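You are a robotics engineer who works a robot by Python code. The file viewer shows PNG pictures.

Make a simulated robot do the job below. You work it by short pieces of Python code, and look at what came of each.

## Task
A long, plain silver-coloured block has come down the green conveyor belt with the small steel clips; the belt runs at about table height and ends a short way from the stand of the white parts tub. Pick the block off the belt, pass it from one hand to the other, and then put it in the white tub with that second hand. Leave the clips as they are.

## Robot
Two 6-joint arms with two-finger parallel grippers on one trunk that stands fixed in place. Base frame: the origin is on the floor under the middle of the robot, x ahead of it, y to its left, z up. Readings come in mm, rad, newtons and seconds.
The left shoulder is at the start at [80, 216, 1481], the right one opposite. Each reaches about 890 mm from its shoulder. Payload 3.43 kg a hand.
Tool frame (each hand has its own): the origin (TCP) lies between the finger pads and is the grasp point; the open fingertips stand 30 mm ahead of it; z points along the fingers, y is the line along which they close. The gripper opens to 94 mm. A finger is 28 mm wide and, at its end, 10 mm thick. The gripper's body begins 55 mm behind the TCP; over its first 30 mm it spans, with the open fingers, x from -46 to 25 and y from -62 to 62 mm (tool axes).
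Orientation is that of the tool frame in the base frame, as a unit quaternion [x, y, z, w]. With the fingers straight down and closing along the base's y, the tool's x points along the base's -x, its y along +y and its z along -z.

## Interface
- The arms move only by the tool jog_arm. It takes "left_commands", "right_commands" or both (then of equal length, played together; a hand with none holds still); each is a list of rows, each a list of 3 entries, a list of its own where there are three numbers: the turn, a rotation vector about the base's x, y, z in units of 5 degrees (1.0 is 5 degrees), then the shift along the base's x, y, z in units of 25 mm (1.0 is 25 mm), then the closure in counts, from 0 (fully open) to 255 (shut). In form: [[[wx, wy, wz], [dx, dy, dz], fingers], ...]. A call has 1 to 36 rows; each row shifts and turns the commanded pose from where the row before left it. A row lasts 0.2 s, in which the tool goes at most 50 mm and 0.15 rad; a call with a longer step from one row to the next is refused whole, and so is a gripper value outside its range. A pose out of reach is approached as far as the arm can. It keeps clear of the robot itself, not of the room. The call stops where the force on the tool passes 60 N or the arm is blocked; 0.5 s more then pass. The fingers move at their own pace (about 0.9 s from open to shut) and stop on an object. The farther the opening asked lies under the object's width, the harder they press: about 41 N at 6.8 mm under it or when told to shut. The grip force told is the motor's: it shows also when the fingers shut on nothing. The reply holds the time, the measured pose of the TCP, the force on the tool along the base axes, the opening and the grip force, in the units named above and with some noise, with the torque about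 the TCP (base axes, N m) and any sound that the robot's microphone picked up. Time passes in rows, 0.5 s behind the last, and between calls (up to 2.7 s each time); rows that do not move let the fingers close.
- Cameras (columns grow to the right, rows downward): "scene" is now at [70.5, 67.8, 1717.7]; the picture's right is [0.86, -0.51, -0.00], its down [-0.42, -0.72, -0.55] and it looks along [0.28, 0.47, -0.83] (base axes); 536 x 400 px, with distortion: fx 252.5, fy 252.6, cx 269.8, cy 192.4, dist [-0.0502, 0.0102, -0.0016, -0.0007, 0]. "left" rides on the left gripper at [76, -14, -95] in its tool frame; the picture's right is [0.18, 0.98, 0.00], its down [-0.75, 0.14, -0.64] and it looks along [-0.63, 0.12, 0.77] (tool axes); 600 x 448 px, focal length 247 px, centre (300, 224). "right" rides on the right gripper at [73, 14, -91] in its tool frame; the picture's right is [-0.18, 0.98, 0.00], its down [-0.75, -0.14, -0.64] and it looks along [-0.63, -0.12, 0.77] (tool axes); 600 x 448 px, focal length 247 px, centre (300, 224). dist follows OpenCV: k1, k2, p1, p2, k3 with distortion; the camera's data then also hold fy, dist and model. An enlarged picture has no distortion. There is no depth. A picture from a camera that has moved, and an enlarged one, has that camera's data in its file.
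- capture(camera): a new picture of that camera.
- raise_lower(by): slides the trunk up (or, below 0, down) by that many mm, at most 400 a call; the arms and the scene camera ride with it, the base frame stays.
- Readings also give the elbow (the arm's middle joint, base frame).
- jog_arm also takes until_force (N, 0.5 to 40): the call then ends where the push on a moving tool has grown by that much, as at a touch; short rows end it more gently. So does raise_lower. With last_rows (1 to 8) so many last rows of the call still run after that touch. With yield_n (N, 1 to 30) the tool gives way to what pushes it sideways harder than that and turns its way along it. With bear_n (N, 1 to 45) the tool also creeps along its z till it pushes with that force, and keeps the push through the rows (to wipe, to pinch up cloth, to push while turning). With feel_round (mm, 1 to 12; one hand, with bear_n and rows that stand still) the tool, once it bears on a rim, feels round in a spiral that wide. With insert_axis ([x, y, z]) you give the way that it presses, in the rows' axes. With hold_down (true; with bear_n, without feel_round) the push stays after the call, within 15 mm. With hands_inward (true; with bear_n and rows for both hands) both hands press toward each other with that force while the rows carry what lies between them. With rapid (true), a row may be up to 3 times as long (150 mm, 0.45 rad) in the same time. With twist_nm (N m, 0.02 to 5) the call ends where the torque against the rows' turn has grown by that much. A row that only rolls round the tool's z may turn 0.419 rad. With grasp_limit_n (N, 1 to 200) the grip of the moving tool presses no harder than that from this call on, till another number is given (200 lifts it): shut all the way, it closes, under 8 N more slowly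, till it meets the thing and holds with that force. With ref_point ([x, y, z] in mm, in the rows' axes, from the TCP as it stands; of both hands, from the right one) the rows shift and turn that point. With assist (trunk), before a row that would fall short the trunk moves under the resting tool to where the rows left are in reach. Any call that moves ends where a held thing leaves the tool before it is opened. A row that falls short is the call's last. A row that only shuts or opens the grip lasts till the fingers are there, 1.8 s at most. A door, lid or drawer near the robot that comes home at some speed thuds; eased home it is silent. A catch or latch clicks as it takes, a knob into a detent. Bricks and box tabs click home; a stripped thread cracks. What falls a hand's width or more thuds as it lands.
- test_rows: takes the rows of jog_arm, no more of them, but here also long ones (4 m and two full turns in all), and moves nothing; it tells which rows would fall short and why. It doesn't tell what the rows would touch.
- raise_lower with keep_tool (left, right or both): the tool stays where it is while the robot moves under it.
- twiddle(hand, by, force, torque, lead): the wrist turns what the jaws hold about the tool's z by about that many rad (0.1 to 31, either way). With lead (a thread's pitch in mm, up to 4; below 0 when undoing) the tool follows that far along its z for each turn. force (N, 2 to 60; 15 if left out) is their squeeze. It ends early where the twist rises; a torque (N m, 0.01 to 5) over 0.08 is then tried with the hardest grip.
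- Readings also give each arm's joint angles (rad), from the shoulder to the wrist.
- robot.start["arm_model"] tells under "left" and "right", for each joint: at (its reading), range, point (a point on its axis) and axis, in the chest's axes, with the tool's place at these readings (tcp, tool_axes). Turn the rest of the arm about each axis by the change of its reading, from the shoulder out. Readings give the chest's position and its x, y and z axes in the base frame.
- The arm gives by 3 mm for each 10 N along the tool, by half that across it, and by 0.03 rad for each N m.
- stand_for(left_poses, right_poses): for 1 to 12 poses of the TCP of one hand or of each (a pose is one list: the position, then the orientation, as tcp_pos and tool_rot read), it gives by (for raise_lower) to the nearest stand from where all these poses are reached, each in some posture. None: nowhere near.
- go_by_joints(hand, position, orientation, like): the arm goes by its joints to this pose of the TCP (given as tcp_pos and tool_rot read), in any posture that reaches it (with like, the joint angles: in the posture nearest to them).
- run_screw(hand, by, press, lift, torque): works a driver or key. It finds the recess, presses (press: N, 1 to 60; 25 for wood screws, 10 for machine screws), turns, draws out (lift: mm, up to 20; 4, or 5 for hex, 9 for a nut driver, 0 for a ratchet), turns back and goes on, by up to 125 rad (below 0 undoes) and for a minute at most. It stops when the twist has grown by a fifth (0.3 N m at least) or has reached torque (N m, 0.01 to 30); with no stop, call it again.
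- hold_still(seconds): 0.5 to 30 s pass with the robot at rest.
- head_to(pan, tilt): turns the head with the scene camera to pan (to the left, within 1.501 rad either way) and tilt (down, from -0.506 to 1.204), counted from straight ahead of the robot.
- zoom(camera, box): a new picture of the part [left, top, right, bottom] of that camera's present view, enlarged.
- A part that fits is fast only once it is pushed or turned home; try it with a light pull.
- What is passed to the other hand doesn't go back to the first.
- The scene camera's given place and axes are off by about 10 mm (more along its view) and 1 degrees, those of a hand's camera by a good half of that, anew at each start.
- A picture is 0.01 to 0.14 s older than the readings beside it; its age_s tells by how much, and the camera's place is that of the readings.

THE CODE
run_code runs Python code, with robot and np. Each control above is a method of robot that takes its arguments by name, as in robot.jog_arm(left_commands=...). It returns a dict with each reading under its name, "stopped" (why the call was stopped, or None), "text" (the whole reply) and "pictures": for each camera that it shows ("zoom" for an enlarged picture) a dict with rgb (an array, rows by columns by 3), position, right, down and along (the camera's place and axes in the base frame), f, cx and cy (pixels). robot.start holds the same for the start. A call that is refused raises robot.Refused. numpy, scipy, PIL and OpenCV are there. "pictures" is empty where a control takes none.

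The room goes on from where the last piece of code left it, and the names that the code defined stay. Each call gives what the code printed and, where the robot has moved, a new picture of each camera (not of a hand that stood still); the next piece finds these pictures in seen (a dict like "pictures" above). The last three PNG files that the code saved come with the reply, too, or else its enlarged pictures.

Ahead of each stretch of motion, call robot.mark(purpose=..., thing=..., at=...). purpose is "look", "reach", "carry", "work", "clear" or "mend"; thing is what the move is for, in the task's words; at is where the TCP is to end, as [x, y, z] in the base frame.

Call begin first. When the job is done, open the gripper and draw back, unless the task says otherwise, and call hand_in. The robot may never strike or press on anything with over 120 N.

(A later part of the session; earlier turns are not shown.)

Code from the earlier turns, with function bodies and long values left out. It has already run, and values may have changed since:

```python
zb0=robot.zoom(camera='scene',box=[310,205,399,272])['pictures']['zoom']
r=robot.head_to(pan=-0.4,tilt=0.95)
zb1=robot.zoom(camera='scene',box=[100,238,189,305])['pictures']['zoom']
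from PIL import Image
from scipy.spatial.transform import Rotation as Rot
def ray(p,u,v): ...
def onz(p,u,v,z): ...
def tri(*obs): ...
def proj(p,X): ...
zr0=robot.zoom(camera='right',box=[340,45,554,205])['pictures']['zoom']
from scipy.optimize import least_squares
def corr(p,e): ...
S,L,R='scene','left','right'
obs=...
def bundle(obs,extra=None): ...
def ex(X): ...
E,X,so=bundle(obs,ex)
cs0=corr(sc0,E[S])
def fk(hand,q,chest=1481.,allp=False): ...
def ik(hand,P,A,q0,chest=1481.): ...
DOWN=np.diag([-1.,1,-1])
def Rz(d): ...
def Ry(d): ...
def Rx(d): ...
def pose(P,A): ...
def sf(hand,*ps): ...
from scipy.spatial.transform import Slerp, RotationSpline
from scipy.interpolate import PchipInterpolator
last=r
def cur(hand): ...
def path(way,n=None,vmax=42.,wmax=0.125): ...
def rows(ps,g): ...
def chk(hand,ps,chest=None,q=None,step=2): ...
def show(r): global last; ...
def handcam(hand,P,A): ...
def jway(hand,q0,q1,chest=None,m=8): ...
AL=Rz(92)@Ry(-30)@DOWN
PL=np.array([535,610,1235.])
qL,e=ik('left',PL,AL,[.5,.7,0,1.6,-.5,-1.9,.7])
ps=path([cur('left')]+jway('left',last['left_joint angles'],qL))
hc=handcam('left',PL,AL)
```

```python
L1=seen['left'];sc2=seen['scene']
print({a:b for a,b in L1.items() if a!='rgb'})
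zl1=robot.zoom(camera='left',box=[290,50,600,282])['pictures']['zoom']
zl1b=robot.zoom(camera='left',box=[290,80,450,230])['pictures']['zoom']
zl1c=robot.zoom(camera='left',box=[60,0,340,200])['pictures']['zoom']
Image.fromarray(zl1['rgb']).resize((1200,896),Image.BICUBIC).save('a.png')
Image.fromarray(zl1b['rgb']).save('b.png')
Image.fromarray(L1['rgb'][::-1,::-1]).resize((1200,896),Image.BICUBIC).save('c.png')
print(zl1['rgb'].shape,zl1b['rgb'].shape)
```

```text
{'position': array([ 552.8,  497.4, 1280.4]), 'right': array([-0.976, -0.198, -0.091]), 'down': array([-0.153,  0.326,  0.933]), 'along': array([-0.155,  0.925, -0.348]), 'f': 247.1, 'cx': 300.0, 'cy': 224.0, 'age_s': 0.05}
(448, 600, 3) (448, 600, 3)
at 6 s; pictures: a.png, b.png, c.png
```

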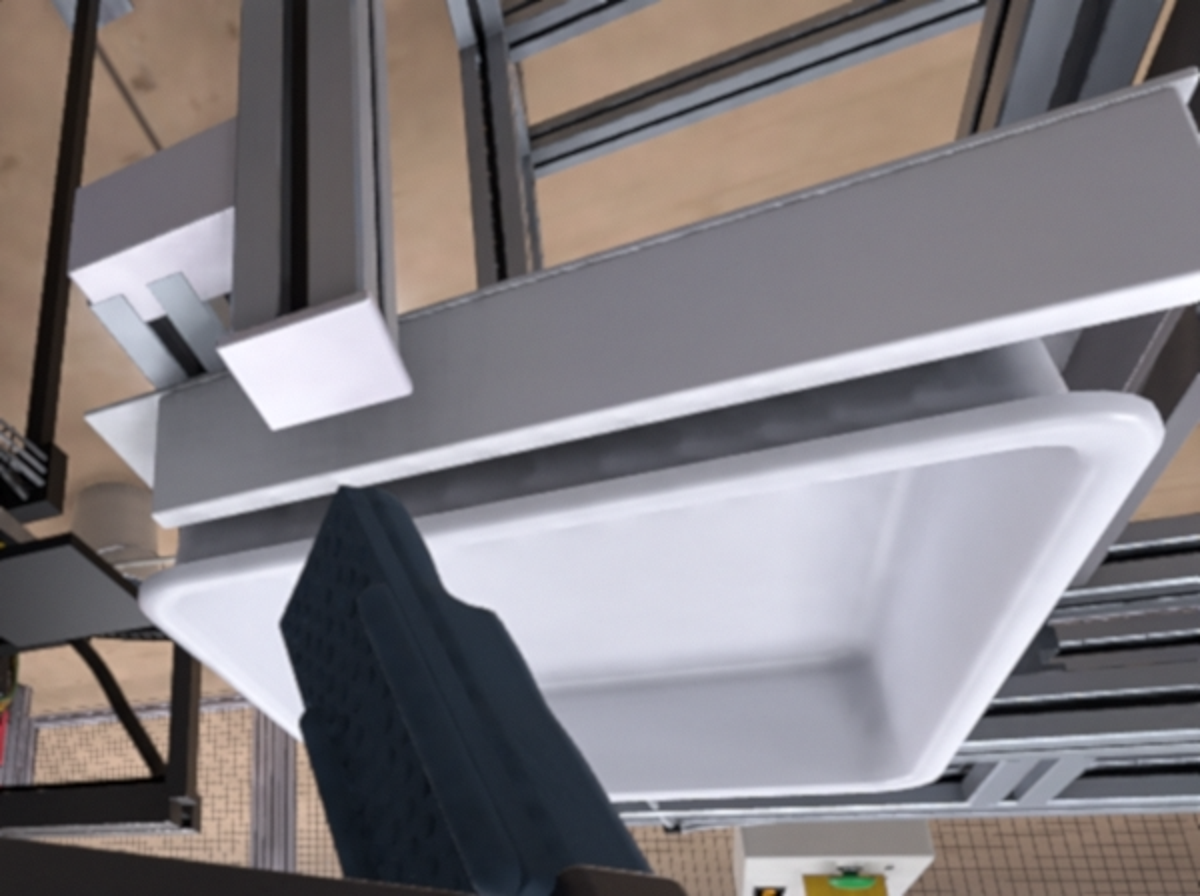

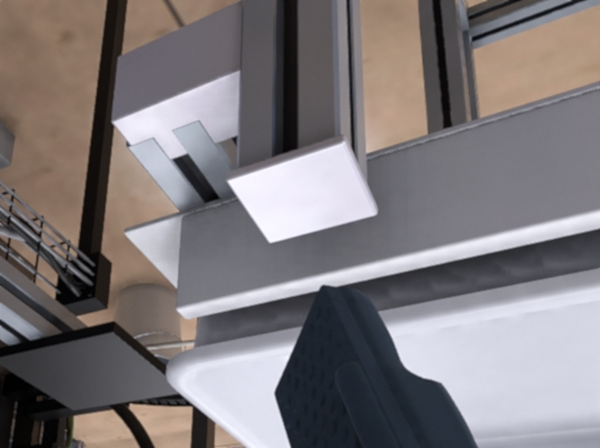

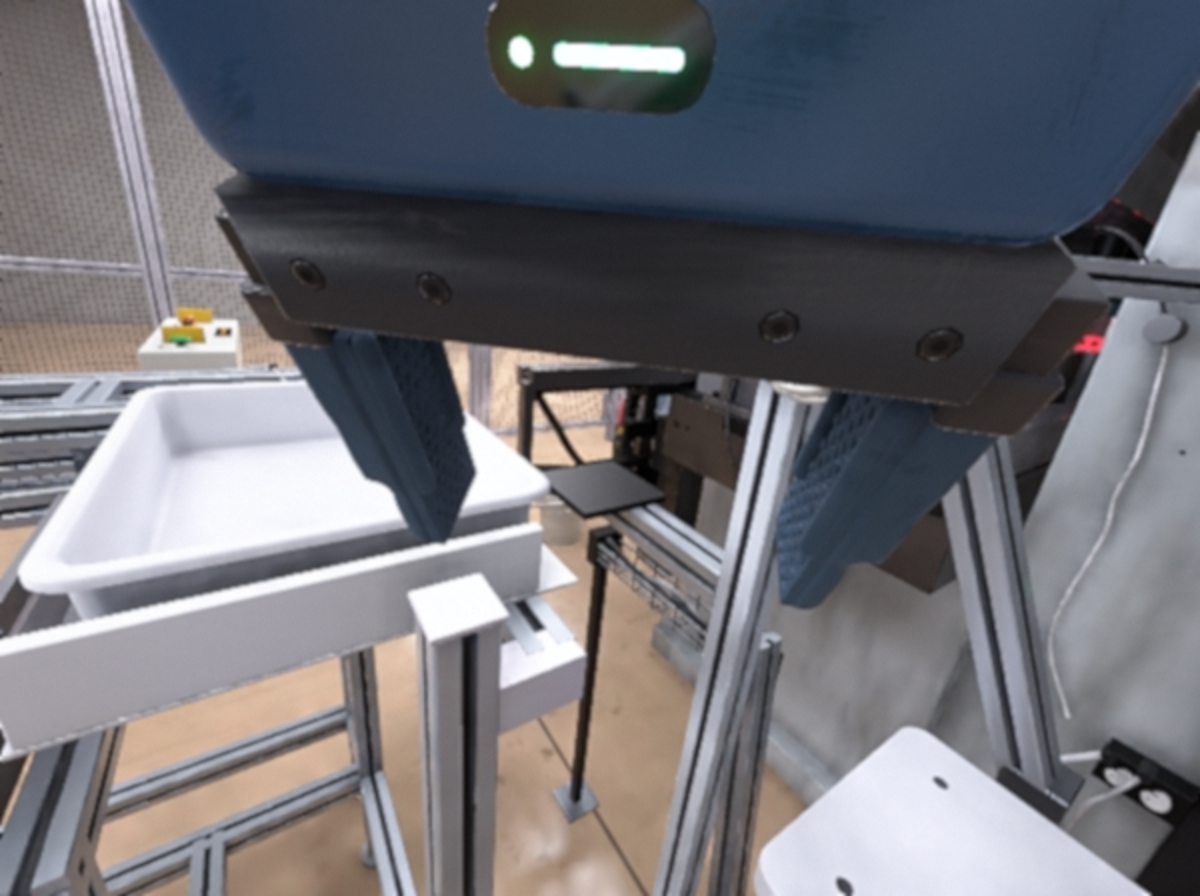

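```python
k1=corr(zl1,E[L])
def T1(u,v,zz):return onz(k1,u/2,v/2,zz)
for zz in (1040,1060,1080,1100):
    c=[T1(*a,zz) for a in((218,348),(368,297),(412,392),(273,430))]
    print('cap',zz,np.mean(c,0),[np.linalg.norm(c[i]-c[i-1]).round() for i in range(4)],[proj(cs0,x).round() for x in c])
for zz in (1060,1080,1100,1120):
    print('fence top',zz,T1(155,520,zz),T1(1200,280,zz),proj(cs0,T1(155,520,zz)))
for zz in (1000,1020,1040,1060):
    print('tray',zz,T1(160,392,zz),T1(1180,85,zz),T1(85,415,zz))
for zz in (1080,1100,1120,1140):
    print('rim',zz,[T1(*a,zz)[:2].round() for a in((128,590),(1185,398),(930,785),(620,800),(300,735))])
print('ped holes',tri((cs0,309.6,131.7),(corr(L1,E[L]),178,4)),proj(corr(L1,E[L]),X['p2']),proj(corr(L1,E[L]),X['p4']))
for P in ([475,231,928],[500,230,928],[525,228,928]):
    print(P,sf('right',(P,Rz(-3.7)@DOWN)))
```

```text
cap 1040 [ 410.525  777.438 1040.   ] [np.float64(57.0), np.float64(55.0), np.float64(57.0), np.float64(55.0)] [array([260., 120.]), array([256., 129.]), array([242., 127.]), array([246., 118.])]
cap 1060 [ 421.943  754.419 1060.   ] [np.float64(52.0), np.float64(50.0), np.float64(52.0), np.float64(51.0)] [array([264., 119.]), array([261., 127.]), array([248., 125.]), array([252., 116.])]
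cap 1080 [ 433.36  731.4  1080.  ] [np.float64(47.0), np.float64(46.0), np.float64(47.0), np.float64(46.0)] [array([269., 117.]), array([266., 125.]), array([254., 123.]), array([257., 115.])]
cap 1100 [ 444.777  708.381 1100.   ] [np.float64(42.0), np.float64(41.0), np.float64(43.0), np.float64(42.0)] [array([274., 116.]), array([272., 123.]), array([260., 121.]), array([263., 114.])]
fence top 1060 [ 442.365  871.826 1060.   ] [ 218.443  646.658 1060.   ] [247.029 103.788]
fence top 1080 [ 451.918  838.087 1080.   ] [ 248.44   633.478 1080.   ] [252.658 103.358]
fence top 1100 [ 461.471  804.348 1100.   ] [ 278.438  620.298 1100.   ] [258.631 102.905]
fence top 1120 [ 471.023  770.609 1120.   ] [ 308.435  607.118 1120.   ] [264.982 102.43 ]
tray 1000 [ 447.359  859.688 1000.   ] [ 218.902  636.071 1000.   ] [ 476.219  888.351 1000.   ]
tray 1020 [ 454.5    834.073 1020.   ] [ 242.416  626.483 1020.   ] [ 481.291  860.682 1020.   ]
tray 1040 [ 461.641  808.459 1040.   ] [ 265.931  616.896 1040.   ] [ 486.364  833.013 1040.   ]
tray 1060 [ 468.782  782.844 1060.   ] [ 289.446  607.308 1060.   ] [ 491.436  805.344 1060.   ]
rim 1080 [array([444., 907.]), array([199., 666.]), array([-112.,  982.]), array([   2., 1110.]), array([ 274., 1078.])]
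rim 1100 [array([454., 866.]), array([234., 650.]), array([-46., 934.]), array([  57., 1049.]), array([ 301., 1020.])]
rim 1120 [array([464., 825.]), array([269., 633.]), array([ 20., 885.]), array([112., 988.]), array([329., 962.])]
rim 1140 [array([475., 785.]), array([304., 617.]), array([ 86., 837.]), array([167., 927.]), array([356., 904.])]
ped holes (array([726.9, 779.3, 850.9]), [2.3, 2.3]) [177.318   0.139] [129.685  52.517]
[475, 231, 928] -200.0
[500, 230, 928] -200.0
[525, 228, 928] -200.0
at 6 s; pictures: scene
```

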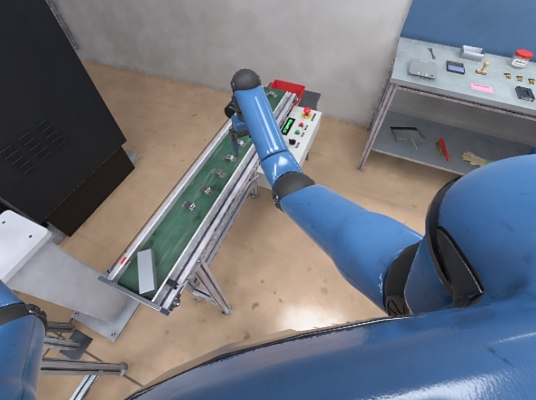

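```python
AR=Rz(-3.7)@DOWN;PR=np.array([524,228,1140.])
qR,e=ik('right',PR,AR,[-.8,.9,0,.8,0,-1.7,.85]);print(qR,e)
psR=path([cur('right')]+jway('right',last['right_joint angles'],qR))
chk('right',psR,step=3)
for dz in (0,100,120,140,160,180):
    rr=rows(psR,60)
    if dz: rr=rr+[[[0,0,0],[0,0,(925+dz-1140)/25/3],60]]*3
    print(dz,robot.test_rows(right_commands=rr)['text'])
```

```text
[-0.784  0.926  0.     0.928  0.    -1.854  0.849] 4.030477716958004e-13
0 [ 682. -215. 1162.] [ 0.    0.85  0.    1.15 -0.   -2.   -0.  ] 0.0 elbow [ 377. -215. 1269.]
3 [ 682. -141. 1158.] [-0.12  0.87  0.    1.11  0.   -1.97  0.13] 0.0 elbow [ 378. -178. 1273.]
6 [ 664.  -31. 1153.] [-0.31  0.88  0.    1.06  0.   -1.94  0.33] 0.0 elbow [ 369. -124. 1278.]
9 [ 627.   74. 1148.] [-0.49  0.9   0.    1.01  0.   -1.91  0.53] 0.0 elbow [ 351.  -72. 1283.]
12 [ 571.  170. 1143.] [-0.67  0.92  0.    0.96  0.   -1.88  0.72] 0.0 elbow [ 324.  -24. 1288.]
15 [ 524.  228. 1140.] [-0.78  0.93  0.    0.93  0.   -1.85  0.85] 0.0 elbow [ 301.    5. 1292.]
0 every row is in reach
100 every row is in reach
120 every row is in reach
140 every row is in reach
160 every row is in reach
180 every row is in reach
at 6 s; pictures: scene
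```

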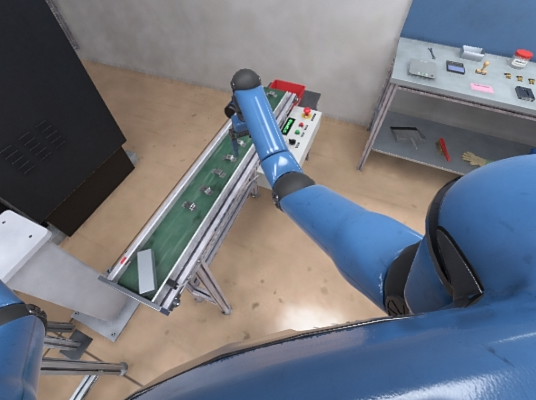

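```python
PR=np.array([524,228,1120.])
qR,e=ik('right',PR,AR,qR)
psR=path([cur('right')]+jway('right',last['right_joint angles'],qR))
robot.mark(purpose='reach',thing='silver-coloured block',at=[524,228,927])
show(robot.jog_arm(right_commands=rows(psR,60)))
```

```text
stopped None clock 9.1 chest [0.5, 0.9, 1481.0]
left [536.0, 610.1, 1236.0] [0.695, -0.671, -0.187, -0.179] F [0.1, 0.7, 0.1] T [0.0, 0.01, -0.03] w 94.4 g 0.0 q [0.564, 0.75, 0.0, 1.504, -0.482, -1.934, 0.796]
right [524.4, 228.2, 1120.3] [0.032, 0.999, -0.002, 0.001] F [0.4, 0.1, 0.3] T [0.02, 0.0, -0.01] w 72.3 g 0.1 q [-0.785, 0.916, 0.0, 0.887, -0.003, -1.803, 0.85]
at 9 s; pictures: scene, right
```

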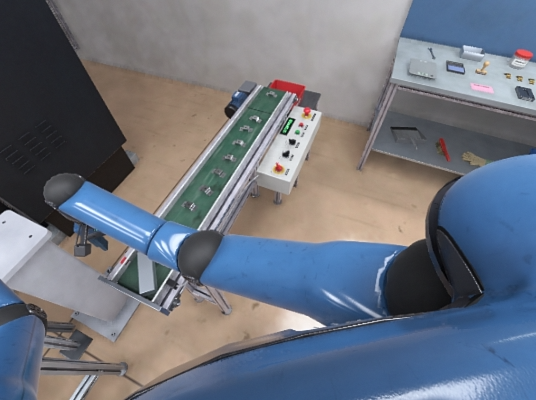

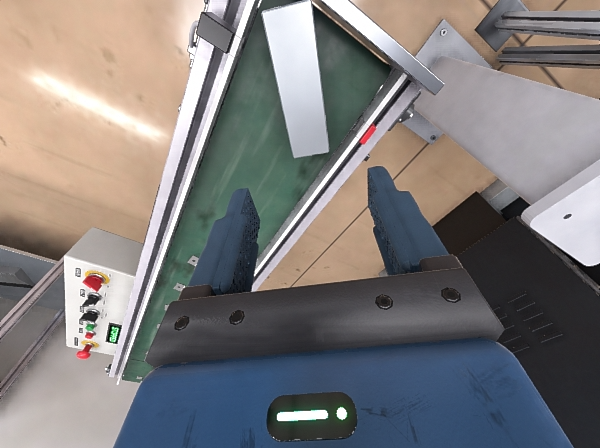

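```python
R1=seen['right']
zr1=robot.zoom(camera='right',box=[180,0,420,179])['pictures']['zoom']
zs3=robot.zoom(camera='scene',box=[0,300,134,400])['pictures']['zoom']
for e_ in (np.zeros(6),E[R]):
    k=corr(R1,e_);print([onz(k,*a,925) for a in((262,11),(311,1),(329,152),(294,157))])
show(robot.raise_lower(by=-120))
zr2=robot.zoom(camera='right',box=[170,0,450,209])['pictures']['zoom']
```

```text
[array([440.073, 214.413, 925.   ]), array([444.324, 257.359, 925.   ]), array([582.374, 248.692, 925.   ]), array([578.185, 205.885, 925.   ])]
[array([427.76 , 208.501, 925.   ]), array([432.082, 252.982, 925.   ]), array([574.961, 244.273, 925.   ]), array([570.749, 199.953, 925.   ])]
stopped None clock 11.2 chest [0.3, 0.4, 1360.4]
left [535.3, 609.9, 1116.1] [0.695, -0.671, -0.187, -0.179] F [0.5, 0.8, 0.5] T [-0.03, -0.02, 0.0] w 94.4 g 0.1 q [0.565, 0.752, 0.0, 1.504, -0.482, -1.932, 0.796]
right [525.8, 227.2, 1002.0] [0.032, 0.999, -0.001, 0.001] F [0.3, -1.1, -0.2] T [-0.02, 0.02, 0.0] w 72.3 g 0.0 q [-0.784, 0.916, 0.0, 0.883, -0.002, -1.801, 0.848]
at 11 s; pictures: scene, right, left, 055_zoom.png, 056_zoom.png, 058_zoom.png
```

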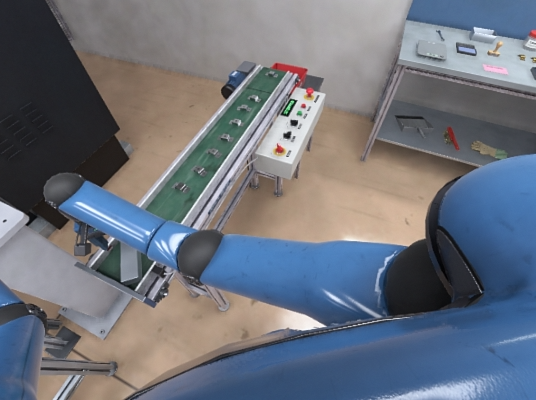

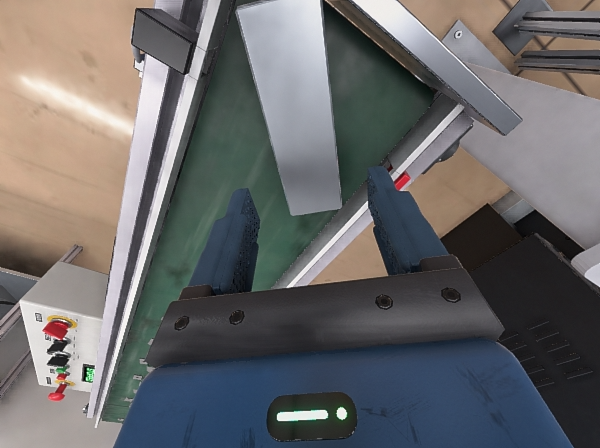

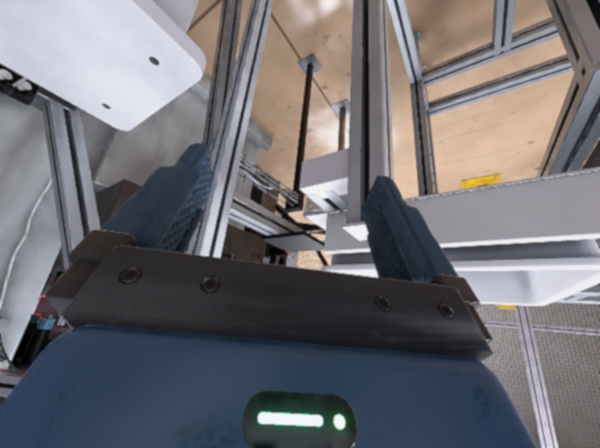

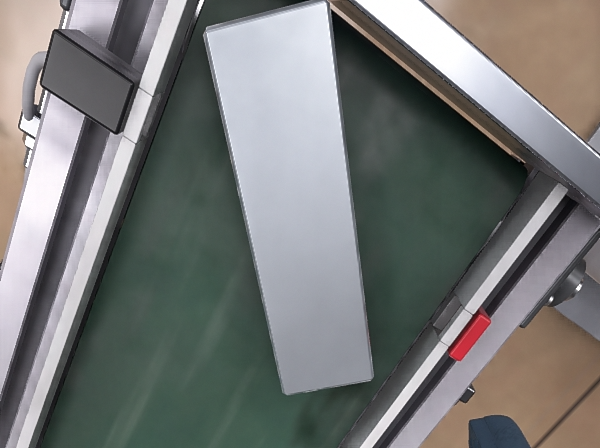

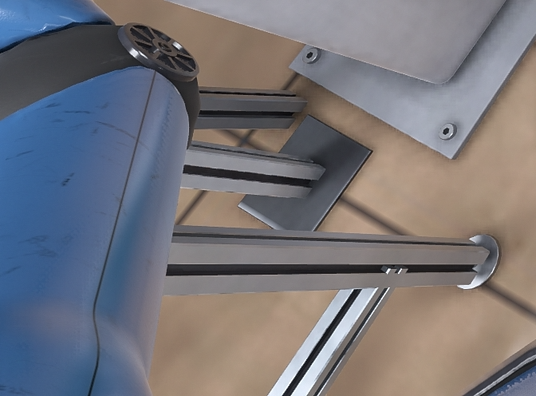

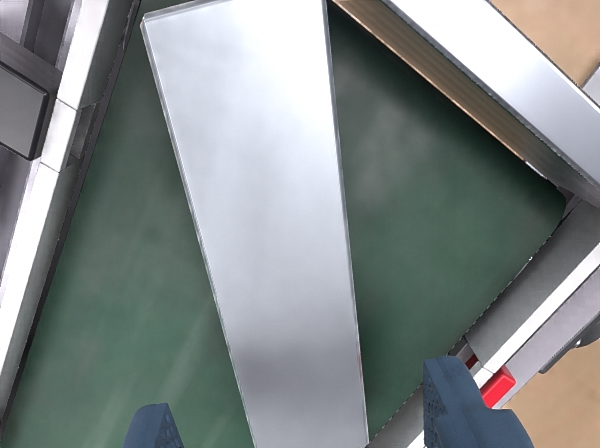

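```python
R2=seen['right'];L2=seen['left'];sc3=seen['scene']
zr2b=robot.zoom(camera='right',box=[210,130,410,279])['pictures']['zoom']
zl2=robot.zoom(camera='left',box=[290,110,600,342])['pictures']['zoom']
Image.fromarray(zr2b['rgb']).resize((1200,896),Image.BICUBIC).save('a.png')
Image.fromarray(zl2['rgb']).resize((1200,896),Image.BICUBIC).save('b.png')
for p in (R1,R2,zr2b):print({a:b for a,b in p.items() if a!='rgb'})
```

```text
{'position': array([ 451.4,  246.8, 1210.2]), 'right': array([ 0.247,  0.969, -0.003]), 'down': array([ 0.741, -0.187,  0.645]), 'along': array([ 0.624, -0.162, -0.764]), 'f': 247.1, 'cx': 300.0, 'cy': 224.0, 'age_s': 0.041}
{'position': array([ 453.1,  248.5, 1091.9]), 'right': array([ 0.246,  0.969, -0.001]), 'down': array([ 0.742, -0.188,  0.644]), 'along': array([ 0.624, -0.16 , -0.765]), 'f': 247.1, 'cx': 300.0, 'cy': 224.0, 'age_s': 0.026}
{'position': array([ 453.1,  248.5, 1091.9]), 'right': array([ 0.246,  0.969, -0.001]), 'down': array([ 0.742, -0.188,  0.644]), 'along': array([ 0.624, -0.16 , -0.765]), 'f': 741.3, 'cx': 270.0, 'cy': 282.5, 'age_s': 0.026}
at 11 s; pictures: a.png, b.png
```

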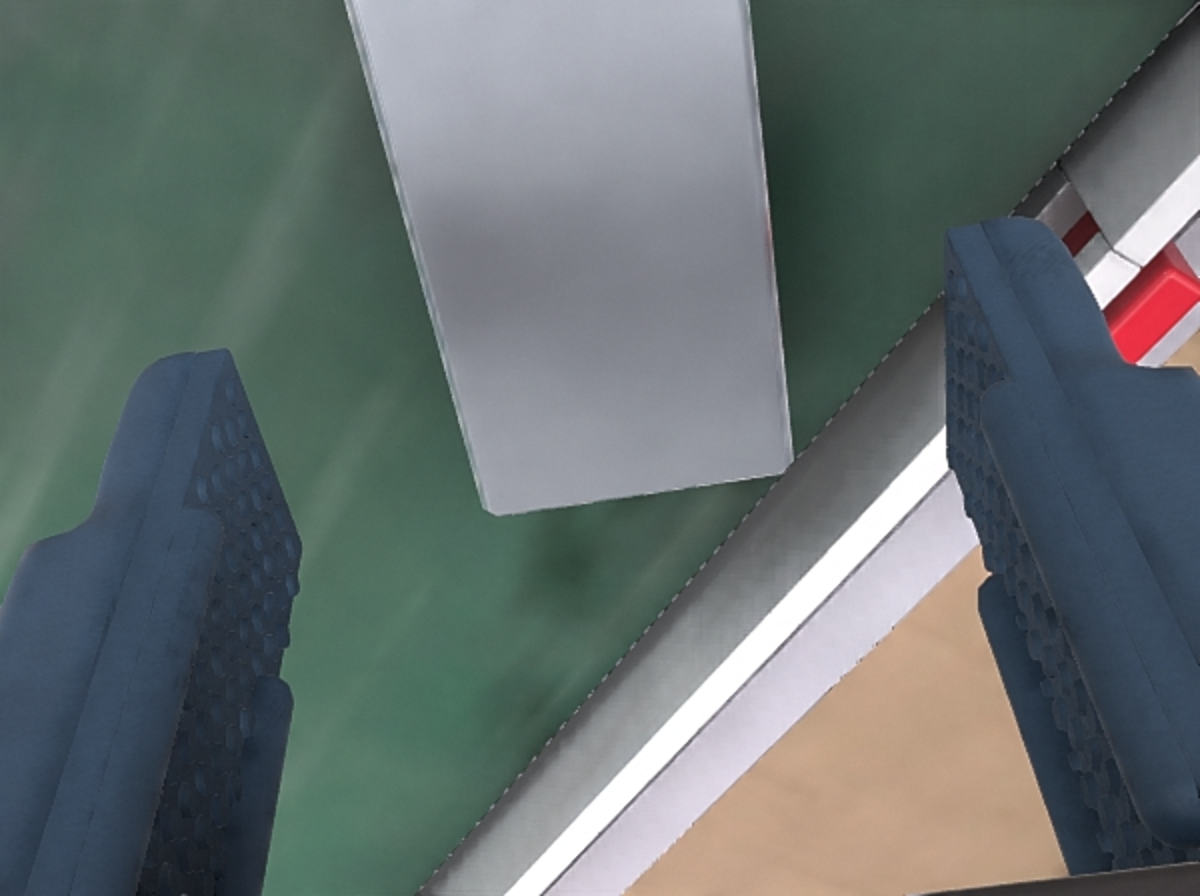

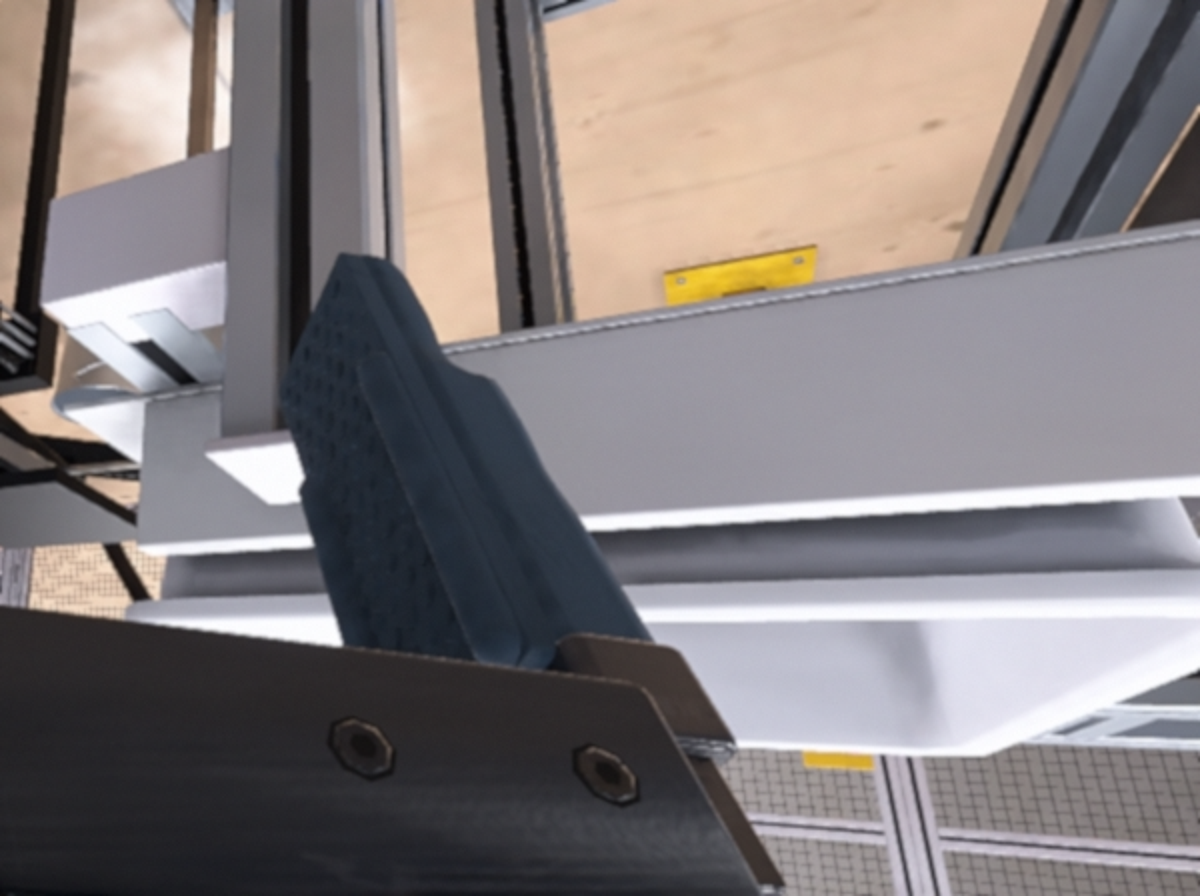

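```python
Pr,Ar=cur('right')
for e_ in (np.zeros(6),E[R]):
    k=corr(zr2b,e_)
    print([Ar.T@(onz(k,a[0]/2,a[1]/2,Pr[2]-30)-Pr) for a in((229,349),(301,542),(947,230),(946,450))])
    k1_=corr(zr1,e_);k2=corr(zr2,e_)
    print('far-',tri((k1_,282,394),(k,486/2,516/2)),'far+',tri((k1_,373.5,380.5),(k,794/2,471/2)),'near-',tri((k1_,203,29),(k2,139,15)))
    print('rail joint',tri((k1_,136,86),(k2,55,99)),tri((k1_,153,97),(k2,78,111)))
obs2=dict(obs)
obs2['b3']=obs['b3']+[(R,zr1,283,393.5),(R,zr2b,489/2,515/2)]
obs2['b4']=obs['b4']+[(R,zr1,372.5,380),(R,zr2b,791/2,470/2)]
obs2['b2']=obs['b2']+[(R,zr1,205,31),(R,zr2,142,18)]
obs2['b1']=obs['b1']+[(R,zr1,329,2)]
obs2['p2']=obs['p2']+[(L,L1,178,4),(L,L2,154,61)]
obs2['p4']=obs['p4']+[(L,L1,129,56),(L,L2,106,106)]
obs2['p1']=obs['p1']+[(R,R1,568,216)]
obs2['bolt']=obs['bolt']+[(R,R1,444,32),(R,R2,459,35)]
obs2['rj']=[(R,zr1,153,97),(R,zr2,78,111),(S,zb1,760/2,523/2),(S,zb0,214,286)]
obs2['rk']=[(R,zr1,136,143),(R,zr2,59,173),(S,zb1,800/2,461/2),(S,zb0,244,293)]
Pl,Al=cur('left')
ft={'rf1':(R,zr2b,229/2,349/2),'rf2':(R,zr2b,301/2,542/2),'rf3':(R,zr2b,947/2,230/2),'rf4':(R,zr2b,946/2,450/2),'lf1':(L,L2,210,145),'lf2':(L,L2,212,182),'lf3':(L,zl2,339/2,253/2),'lf4':(L,zl2,280/2,390/2)}
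def bundle2(obs,extra):
    names=list(obs);X0=np.array([tri(*[o[1:] for o in obs[n]])[0] for n in names])
    ci={S:0,L:1,R:2}
    sig=np.array([[6,6,10,.011,.011,.011],[3.5,3.5,5,.006,.006,.006],[3.5,3.5,5,.006,.006,.006]])
    def f(v):
        E=v[:18].reshape(3,6)*sig;w=v[18];X=v[19:].reshape(-1,3);res=list(v[:18])
        for n,x in zip(names,X):
            for c,p,u,w_ in obs[n]:
                res+=list((proj(corr(p,E[ci[c]]),x)-[u,w_])/p['f']/0.002)
        for n,(c,p,u,w_) in ft.items():
            i=int(n[-1]);P_,A_,g=(Pr,Ar,36.15) if c==R else (Pl,Al,47.2)
            x=P_+A_@[w if i in(1,3) else -w,-g if i<3 else g,30]
            res+=list((proj(corr(p,E[ci[c]]),x)-[u,w_])/p['f']/0.006)
        res+=extra(dict(zip(names,X)))
        return np.array(res)
    so=least_squares(f,np.r_[np.zeros(18),12,X0.ravel()],loss='soft_l1')
    E=so.x[:18].reshape(3,6)*sig
    return {c:E[i] for c,i in ci.items()},dict(zip(names,so.x[19:].reshape(-1,3))),so
E2,X2,so=bundle2(obs2,ex)
print(E2,so.cost,so.x[18],np.abs(so.fun).max())
for k in X2:print(k,X2[k])
```

```text
[array([  6.286, -25.969,  30.037]), array([-17.566, -26.005,  30.087]), array([ 6.408, 40.616, 29.908]), array([-17.905,  40.277,  29.959])]
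far- (array([581. , 205.5, 920.9]), [2.0, 2.0]) far+ (array([584.6, 250.8, 920.8]), [1.6, 1.6]) near- (array([438.3, 208.2, 877.9]), [0.1, 0.1])
rail joint (array([449.8, 175.7, 885.8]), [1.0, 1.0]) (array([454.7, 181. , 885.4]), [0.7, 0.7])
[array([ 11.974, -34.606,  30.042]), array([-13.871, -34.589,  30.096]), array([12.324, 37.562, 29.902]), array([-13.992,  37.24 ,  29.957])]
far- (array([569. , 201.2, 931.2]), [2.1, 2.1]) far+ (array([572.4, 246.4, 931.2]), [1.7, 1.7]) near- (array([426.3, 202.9, 885. ]), [0.1, 0.1])
rail joint (array([438. , 170.5, 894.5]), [1.0, 1.0]) (array([443. , 175.9, 894. ]), [0.8, 0.8])
{'scene': array([  7.645,   3.501, -10.185,   0.012,   0.   ,  -0.001]), 'left': array([ 3.085,  3.327, -1.216, -0.006, -0.002, -0.002]), 'right': array([-10.263,  -2.815, -17.235,  -0.005,   0.01 ,   0.004])} 43.37347946163182 13.017234837403011 3.7263218766215513
c1t [709.877  44.114 913.388]
c1a [691.938  27.659 900.598]
c1b [727.908  60.259 900.492]
c2t [762.227 -33.75  913.251]
c2a [742.272 -47.555 900.547]
c2b [782.421 -20.549 900.381]
c3t [ 831.37  -108.845  912.261]
c3a [ 811.64  -122.931  900.504]
c3b [850.044 -93.207 900.482]
c4t [ 895.856 -175.841  912.841]
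c4a [ 881.409 -195.502  900.359]
c4b [ 909.324 -156.474  900.417]
p1 [838.002 658.463 863.905]
p2 [723.077 772.21  863.828]
p3 [950.545 771.434 863.876]
p4 [836.814 885.437 863.981]
bolt [627.385 772.029  24.531]
b1 [430.873 254.402 929.424]
b2 [427.78  211.03  929.359]
b3 [569.785 202.097 929.433]
b4 [573.105 246.979 929.373]
rj [441.31  183.409 919.044]
rk [453.845 170.763 920.007]
at 11 s; pictures: none, as the robot has not moved
```

```python
for e_ in (E[R],E2[R]):
    k=corr(zr2b,e_);k2=corr(zr2,e_)
    tips=np.array([onz(k,a[0]/2,a[1]/2,Pr[2]-30) for a in((229,349),(301,542),(947,230),(946,450))])
    fm,fp_,nm=onz(k,486/2,516/2,929.5),onz(k,794/2,471/2,929.5),onz(k2,139,15,929.5)
    ep=onz(k2,327,2,929.5)
    print(tips.mean(0),np.degrees(np.arctan2(*(tips[2]+tips[3]-tips[0]-tips[1])[[0,1]])),fm,fp_,nm,ep,'centre',(fp_+nm)/2,'ang',np.degrees(np.arctan2(*(fm-nm)[[1,0]])),np.degrees(np.arctan2(*(fp_-ep)[[1,0]])),np.linalg.norm(fm-nm),np.linalg.norm(fm-fp_))
    print('rail foot',onz(k,420/2,890/2,899),onz(k,1060/2,160/2,899))
PG=np.array([524.0,226.5,934.])
ps=path([cur('right'),(PG,AR)],n=6)
print(robot.test_rows(right_commands=rows(ps,60))['text'])
```

```text
[526.837 228.48  972.   ] 3.577788243759793 [570.824 202.821 929.5  ] [573.612 248.13  929.5  ] [429.345 211.465 929.5  ] [438.282 256.557 929.5  ] centre [501.478 229.797 929.5  ] ang -3.4963068466670717 -3.563396154640506 141.7426059353672 45.39389189691173
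rail foot [690.762 153.546 899.   ] [550.489 293.98  899.   ]
[525.494 227.478 972.   ] 3.945925582147952 [570.094 202.    929.5  ] [573.265 247.841 929.5  ] [427.073 210.74  929.5  ] [435.981 256.112 929.5  ] centre [500.169 229.291 929.5  ] ang -3.4970787204595766 -3.4478101048288075 143.28784330913473 45.950391601299444
rail foot [691.866 152.633 899.   ] [549.937 294.638 899.   ]
every row is in reach
at 11 s; pictures: scene
```

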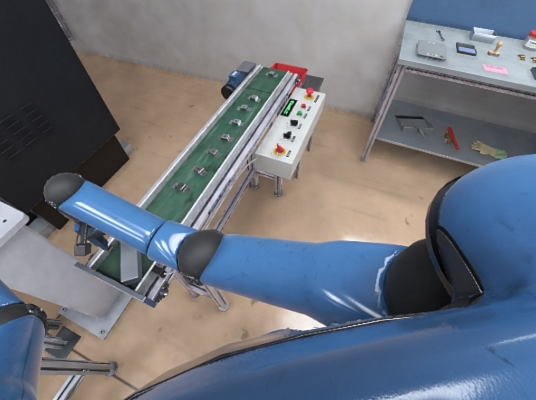

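```python
PG=np.array([524.5,227.4,933.])
robot.mark(purpose='reach',thing='silver-coloured block',at=list(PG))
ps=path([cur('right'),(PG,Rz(-3.5)@DOWN)],n=6)
Z=[0,0,0]
show(robot.jog_arm(right_commands=rows(ps,60)+[[Z,Z,60],[Z,Z,255],[Z,Z,255],[Z,Z,255]]))
```

```text
stopped None clock 14.1 chest [0.8, 0.4, 1360.9]
left [535.7, 608.6, 1116.8] [0.695, -0.671, -0.187, -0.179] F [-0.1, 0.0, 0.5] T [0.0, -0.01, 0.0] w 94.4 g 0.1 q [0.565, 0.75, 0.0, 1.504, -0.482, -1.932, 0.796]
right [523.4, 228.3, 930.3] [0.032, 0.999, 0.0, -0.004] F [2.5, -1.2, -0.4] T [0.06, 0.16, 0.08] w 50.8 g 40.5 q [-0.784, 0.916, 0.0, 0.663, 0.005, -1.587, 0.846]
at 14 s; pictures: scene, right
```

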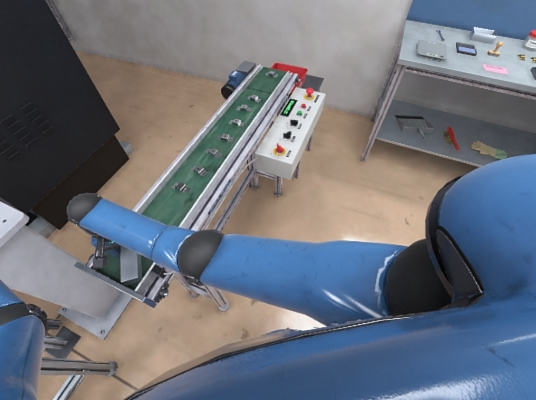

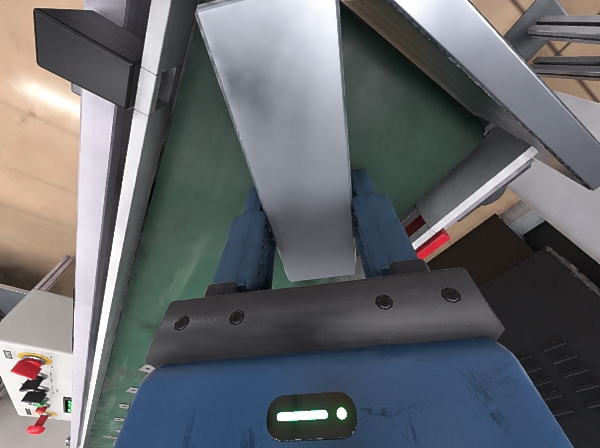

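```python
R3=seen['right']
zz_=robot.zoom(camera='right',box=[210,150,410,299]);zr3=zz_['pictures']['zoom']
print({k:v for k,v in zz_.items() if k!='pictures'})
zr3b=robot.zoom(camera='right',box=[170,0,370,149])['pictures']['zoom']
zs4=robot.zoom(camera='scene',box=[75,232,164,299])['pictures']['zoom']
Image.fromarray(zr3['rgb']).resize((1200,896),Image.BICUBIC).save('a.png')
Image.fromarray(zr3b['rgb']).save('b.png')
Image.fromarray(zs4['rgb']).resize((1072,792),Image.BICUBIC).save('c.png')
print(R3['position'])
for e_ in (np.zeros(6),E[R],E2[R]):
    k=corr(R3,e_)
    print(tri((k,288,282),(corr(zr2b,e_),486/2,516/2),(corr(zr1,e_),282,394)),tri((k,356,273),(corr(zr2b,e_),794/2,471/2),(corr(zr1,e_),373.5,380.5)))
```

```text
{'stopped': None, 'text': '3.00 times; it has an f, cx and cy of its own', '3.00 times; it has an f, cx and cy of its own': ''}
[ 453.7  246.3 1021.7]
(array([581.5, 205.4, 919.9]), [0.1, 1.9, 2.0]) (array([586.4, 250.6, 917.5]), [0.4, 1.9, 1.5])
(array([569.5, 201.2, 930.3]), [0.3, 2.0, 2.2]) (array([574.2, 246.3, 928. ]), [0.3, 1.9, 1.6])
(array([568.3, 200.7, 931.2]), [0.9, 1.7, 0.9]) (array([573.8, 246.2, 928.5]), [1.2, 1.7, 0.5])
at 14 s; pictures: a.png, b.png, c.png
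```

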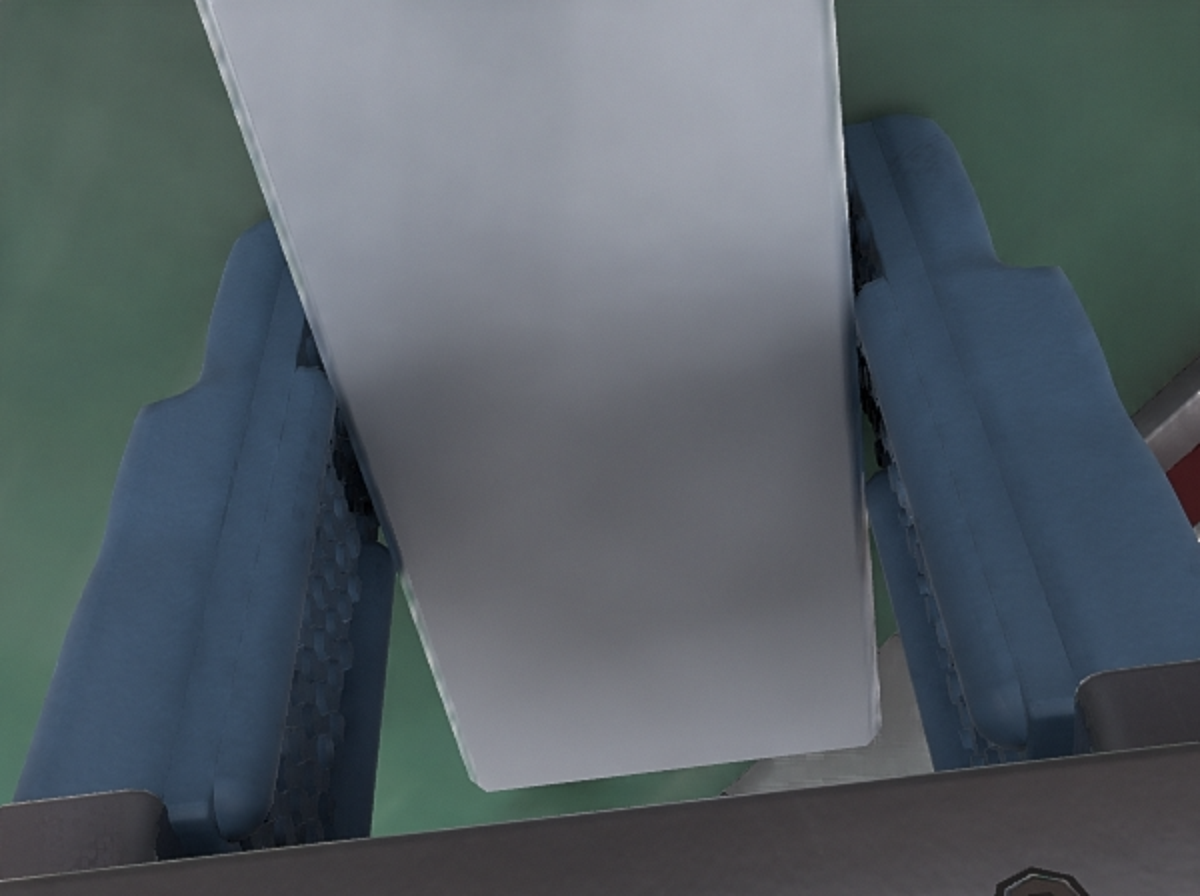

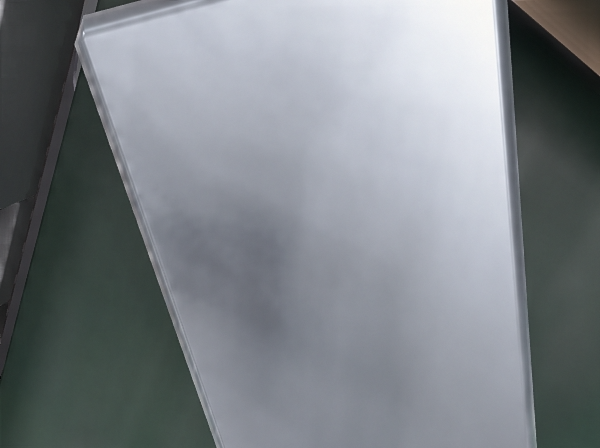

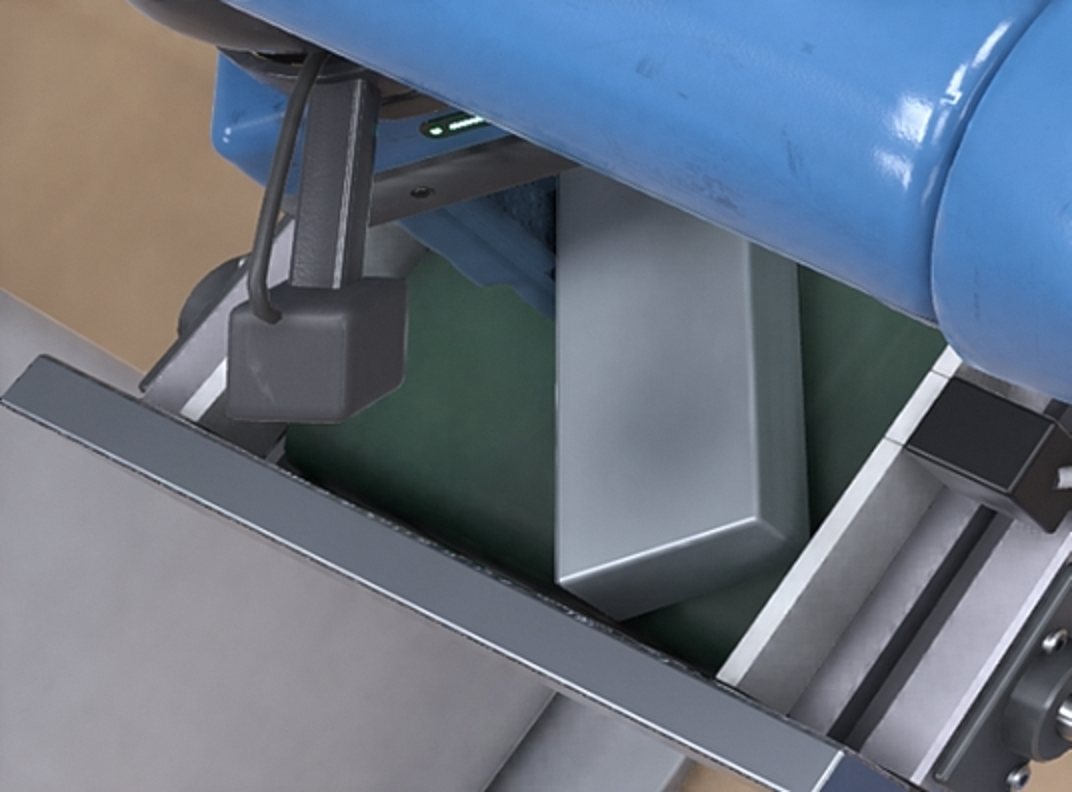

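```python
P3,A3=cur('right')
def toolcam(p,P,A):
    q=dict(p);q['position']=A.T@(p['position']-P)
    for n in('right','down','along'):q[n]=A.T@p[n]
    return q
def onplane(p,u,v,ax,val):
    o,d=ray(p,u,v);return o+d*(val-o[ax])/d[ax]
for e_ in (np.zeros(6),E2[R]):
    t2=toolcam(corr(zr2b,e_),Pr,Ar);t3=dict(t2);t3['cx'],t3['cy'],t3['f']=zr3['cx'],zr3['cy'],zr3['f']
    t0=dict(t2);t0['cx'],t0['cy'],t0['f']=zr0['cx'],zr0['cy'],zr0['f']
    print('cam',t2['position'],toolcam(corr(zr3,e_),P3,A3)['position'])
    def sh(t,dy):
        q=dict(t);q['position']=t['position']+[0,dy,0];return q
    print('lip -',tri((sh(t2,10.75),185/2,510/2),(t3,296/2,368/2)),'lip +',tri((sh(t2,-10.75),1010/2,378/2),(t3,886/2,277/2)))
    print('step -',tri((sh(t2,10.75),30/2,545/2),(t3,140/2,408/2)),'step +',tri((sh(t2,-10.75),1192/2,367/2),(t3,1060/2,267/2)))
    print('tip +',tri((sh(t2,-10.75),947/2,230/2),(sh(t0,-21.55),131,335)))
    print('lip on plane',onplane(t3,296/2,368/2,1,-25.4),onplane(t3,330/2,380/2,1,-24),onplane(t3,388/2,548/2,1,-24),'tip',onplane(t2,229/2,349/2,1,-36.15),onplane(t2,301/2,542/2,1,-36.15))
    for zt in(0,5,10,15):print(zt,onplane(t3,327/2,375/2,2,zt),onplane(t3,854/2,300/2,2,zt),onplane(t3,474/2,793/2,2,zt),onplane(t3,882/2,742/2,2,zt))
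```

```text
cam [ 73.728  16.429 -90.084] [ 71.438  13.479 -90.835]
lip - (array([ -2.7, -20.5,  18.4]), [0.2, 0.2]) lip + (array([-3.5, 33.1, 20. ]), [0.0, 0.0])
step - (array([ -3.1, -35.4,  16.7]), [0.0, 0.0]) step + (array([-1.9, 46.9, 15.3]), [0.0, 0.0])
tip + (array([-0.3, 32.3, 42.1]), [0.1, 0.1])
lip on plane [-12.556 -25.4    32.757] [-18.44  -24.     37.931] [-43.886 -24.     37.65 ] tip [ -9.909 -36.15   58.883] [-39.392 -36.15   58.817]
0 [  9.375 -12.114   0.   ] [ 8.937 27.729  0.   ] [-43.287 -12.064   0.   ] [-42.723  27.808   0.   ]
5 [  5.803 -13.699   5.   ] [ 5.34  28.357  5.   ] [-49.782 -13.645   5.   ] [-49.187  28.439   5.   ]
10 [  2.232 -15.283  10.   ] [ 1.744 28.984 10.   ] [-56.276 -15.227  10.   ] [-55.65   29.071  10.   ]
15 [ -1.34  -16.867  15.   ] [-1.852 29.611 15.   ] [-62.771 -16.808  15.   ] [-62.114  29.702  15.   ]
cam [  88.616    8.77  -101.487] [  86.314    5.812 -102.248]
lip - (array([ 11. , -27. ,   7.2]), [0.2, 0.2]) lip + (array([10.9, 26.8,  7.7]), [0.0, 0.0])
step - (array([ 10.6, -42. ,   5.8]), [0.0, 0.0]) step + (array([12.6, 40.4,  2.8]), [0.0, 0.0])
tip + (array([13.9, 26.1, 29.6]), [0.1, 0.1])
lip on plane [ 14.748 -25.4     2.352] [ 10.115 -24.      6.174] [-11.528 -24.      6.011] tip [ 13.714 -36.15   30.006] [-12.509 -36.15   30.015]
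0 [ 15.19  -22.227   0.   ] [14.524 22.804  0.   ] [-44.778 -22.101   0.   ] [-44.557  23.138   0.   ]
5 [ 11.573 -23.754   5.   ] [10.874 23.495  5.   ] [-51.349 -23.622   5.   ] [-51.118  23.846   5.   ]
10 [  7.956 -25.281  10.   ] [ 7.223 24.187 10.   ] [-57.921 -25.143  10.   ] [-57.679  24.554  10.   ]
15 [  4.338 -26.808  15.   ] [ 3.573 24.878 15.   ] [-64.493 -26.664  15.   ] [-64.24   25.262  15.   ]
at 14 s; pictures: none, as the robot has not moved
```

```python
k1=corr(zl1,E2[L]);k2=corr(zl2,E2[L])
def TT(a,b):return tri((k1,a[0]/2,a[1]/2),(k2,b[0]/2,b[1]/2))
print('cap',TT((218,348),(206,454)),TT((273,430),(268,504)))
print('fence top',TT((163,527),(148,554)),TT((153,515),(139,545)))
print('fence bottom',TT((160,392),(145,399)),'tray corner',TT((85,415),(60,412)))
print('rim near right',TT((140,597),(126,615)))
print('rim far left',TT((925,783),(990,753)))
print('rim far edge', [T1(*a,1100) for a in((925,783),(620,800))],[onz(k2,a[0]/2,a[1]/2,1100) for a in((990,753),(740,745))])
for zz in (1090,1100,1110,1120):
    print(zz,'near rim inner',[onz(k1,a[0]/2,a[1]/2,zz)[:2] for a in((450,548),(1040,445))],[onz(k2,a[0]/2,a[1]/2,zz)[:2] for a in((660,620),(1170,617))])
```

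```text
cap (array([ 459.8,  745.1, 1068.7]), [0.1, 0.1]) (array([ 424. ,  782. , 1068.5]), [0.2, 0.2])
fence top (array([ 439.9,  864. , 1070.1]), [0.1, 0.1]) (array([ 446.2,  857.8, 1068.6]), [0.3, 0.3])
fence bottom (array([ 448.4,  852.5, 1007.4]), [0.1, 0.1]) tray corner (array([ 478. ,  880.4, 1007.9]), [0.9, 0.9])
rim near right (array([ 438.4,  898.8, 1089.6]), [0.3, 0.3])
rim far left (array([ -85.5,  954. , 1094.8]), [3.5, 3.5])
rim far edge [array([ -66.847,  944.773, 1100.   ]), array([  35.377, 1067.221, 1100.   ])] [array([ -38.324,  915.948, 1100.   ]), array([  22.738, 1005.609, 1100.   ])]
1090 near rim inner [array([337.425, 804.64 ]), array([216.93 , 685.158])] [array([282.532, 778.364]), array([194.215, 697.305])]
1100 near rim inner [array([348.375, 788.74 ]), array([234.102, 675.429])] [array([318.553, 740.322]), array([242.162, 670.209])]
1110 near rim inner [array([359.325, 772.841]), array([251.275, 665.699])] [array([354.573, 702.28 ]), array([290.109, 643.113])]
1120 near rim inner [array([370.275, 756.941]), array([268.447, 655.969])] [array([390.594, 664.238]), array([338.056, 616.017])]
at 14 s; pictures: none, as the robot has not moved
```

```python
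robot.mark(purpose='carry',thing='silver-coloured block',at=[523,228,1030])
show(robot.raise_lower(by=100))
```

```text
stopped None clock 16.0 chest [0.3, 0.2, 1458.7]
left [537.3, 609.4, 1213.4] [0.695, -0.671, -0.187, -0.179] F [0.7, 0.1, 0.6] T [0.0, -0.02, 0.03] w 94.4 g 0.1 q [0.565, 0.75, 0.0, 1.504, -0.482, -1.932, 0.796]
right [523.2, 228.2, 1029.4] [0.032, 0.999, 0.0, -0.003] F [0.9, 1.1, -4.8] T [0.0, -0.16, -0.01] w 50.8 g 41.4 q [-0.785, 0.911, 0.0, 0.675, 0.003, -1.59, 0.848]
at 16 s; pictures: scene, right, left
```

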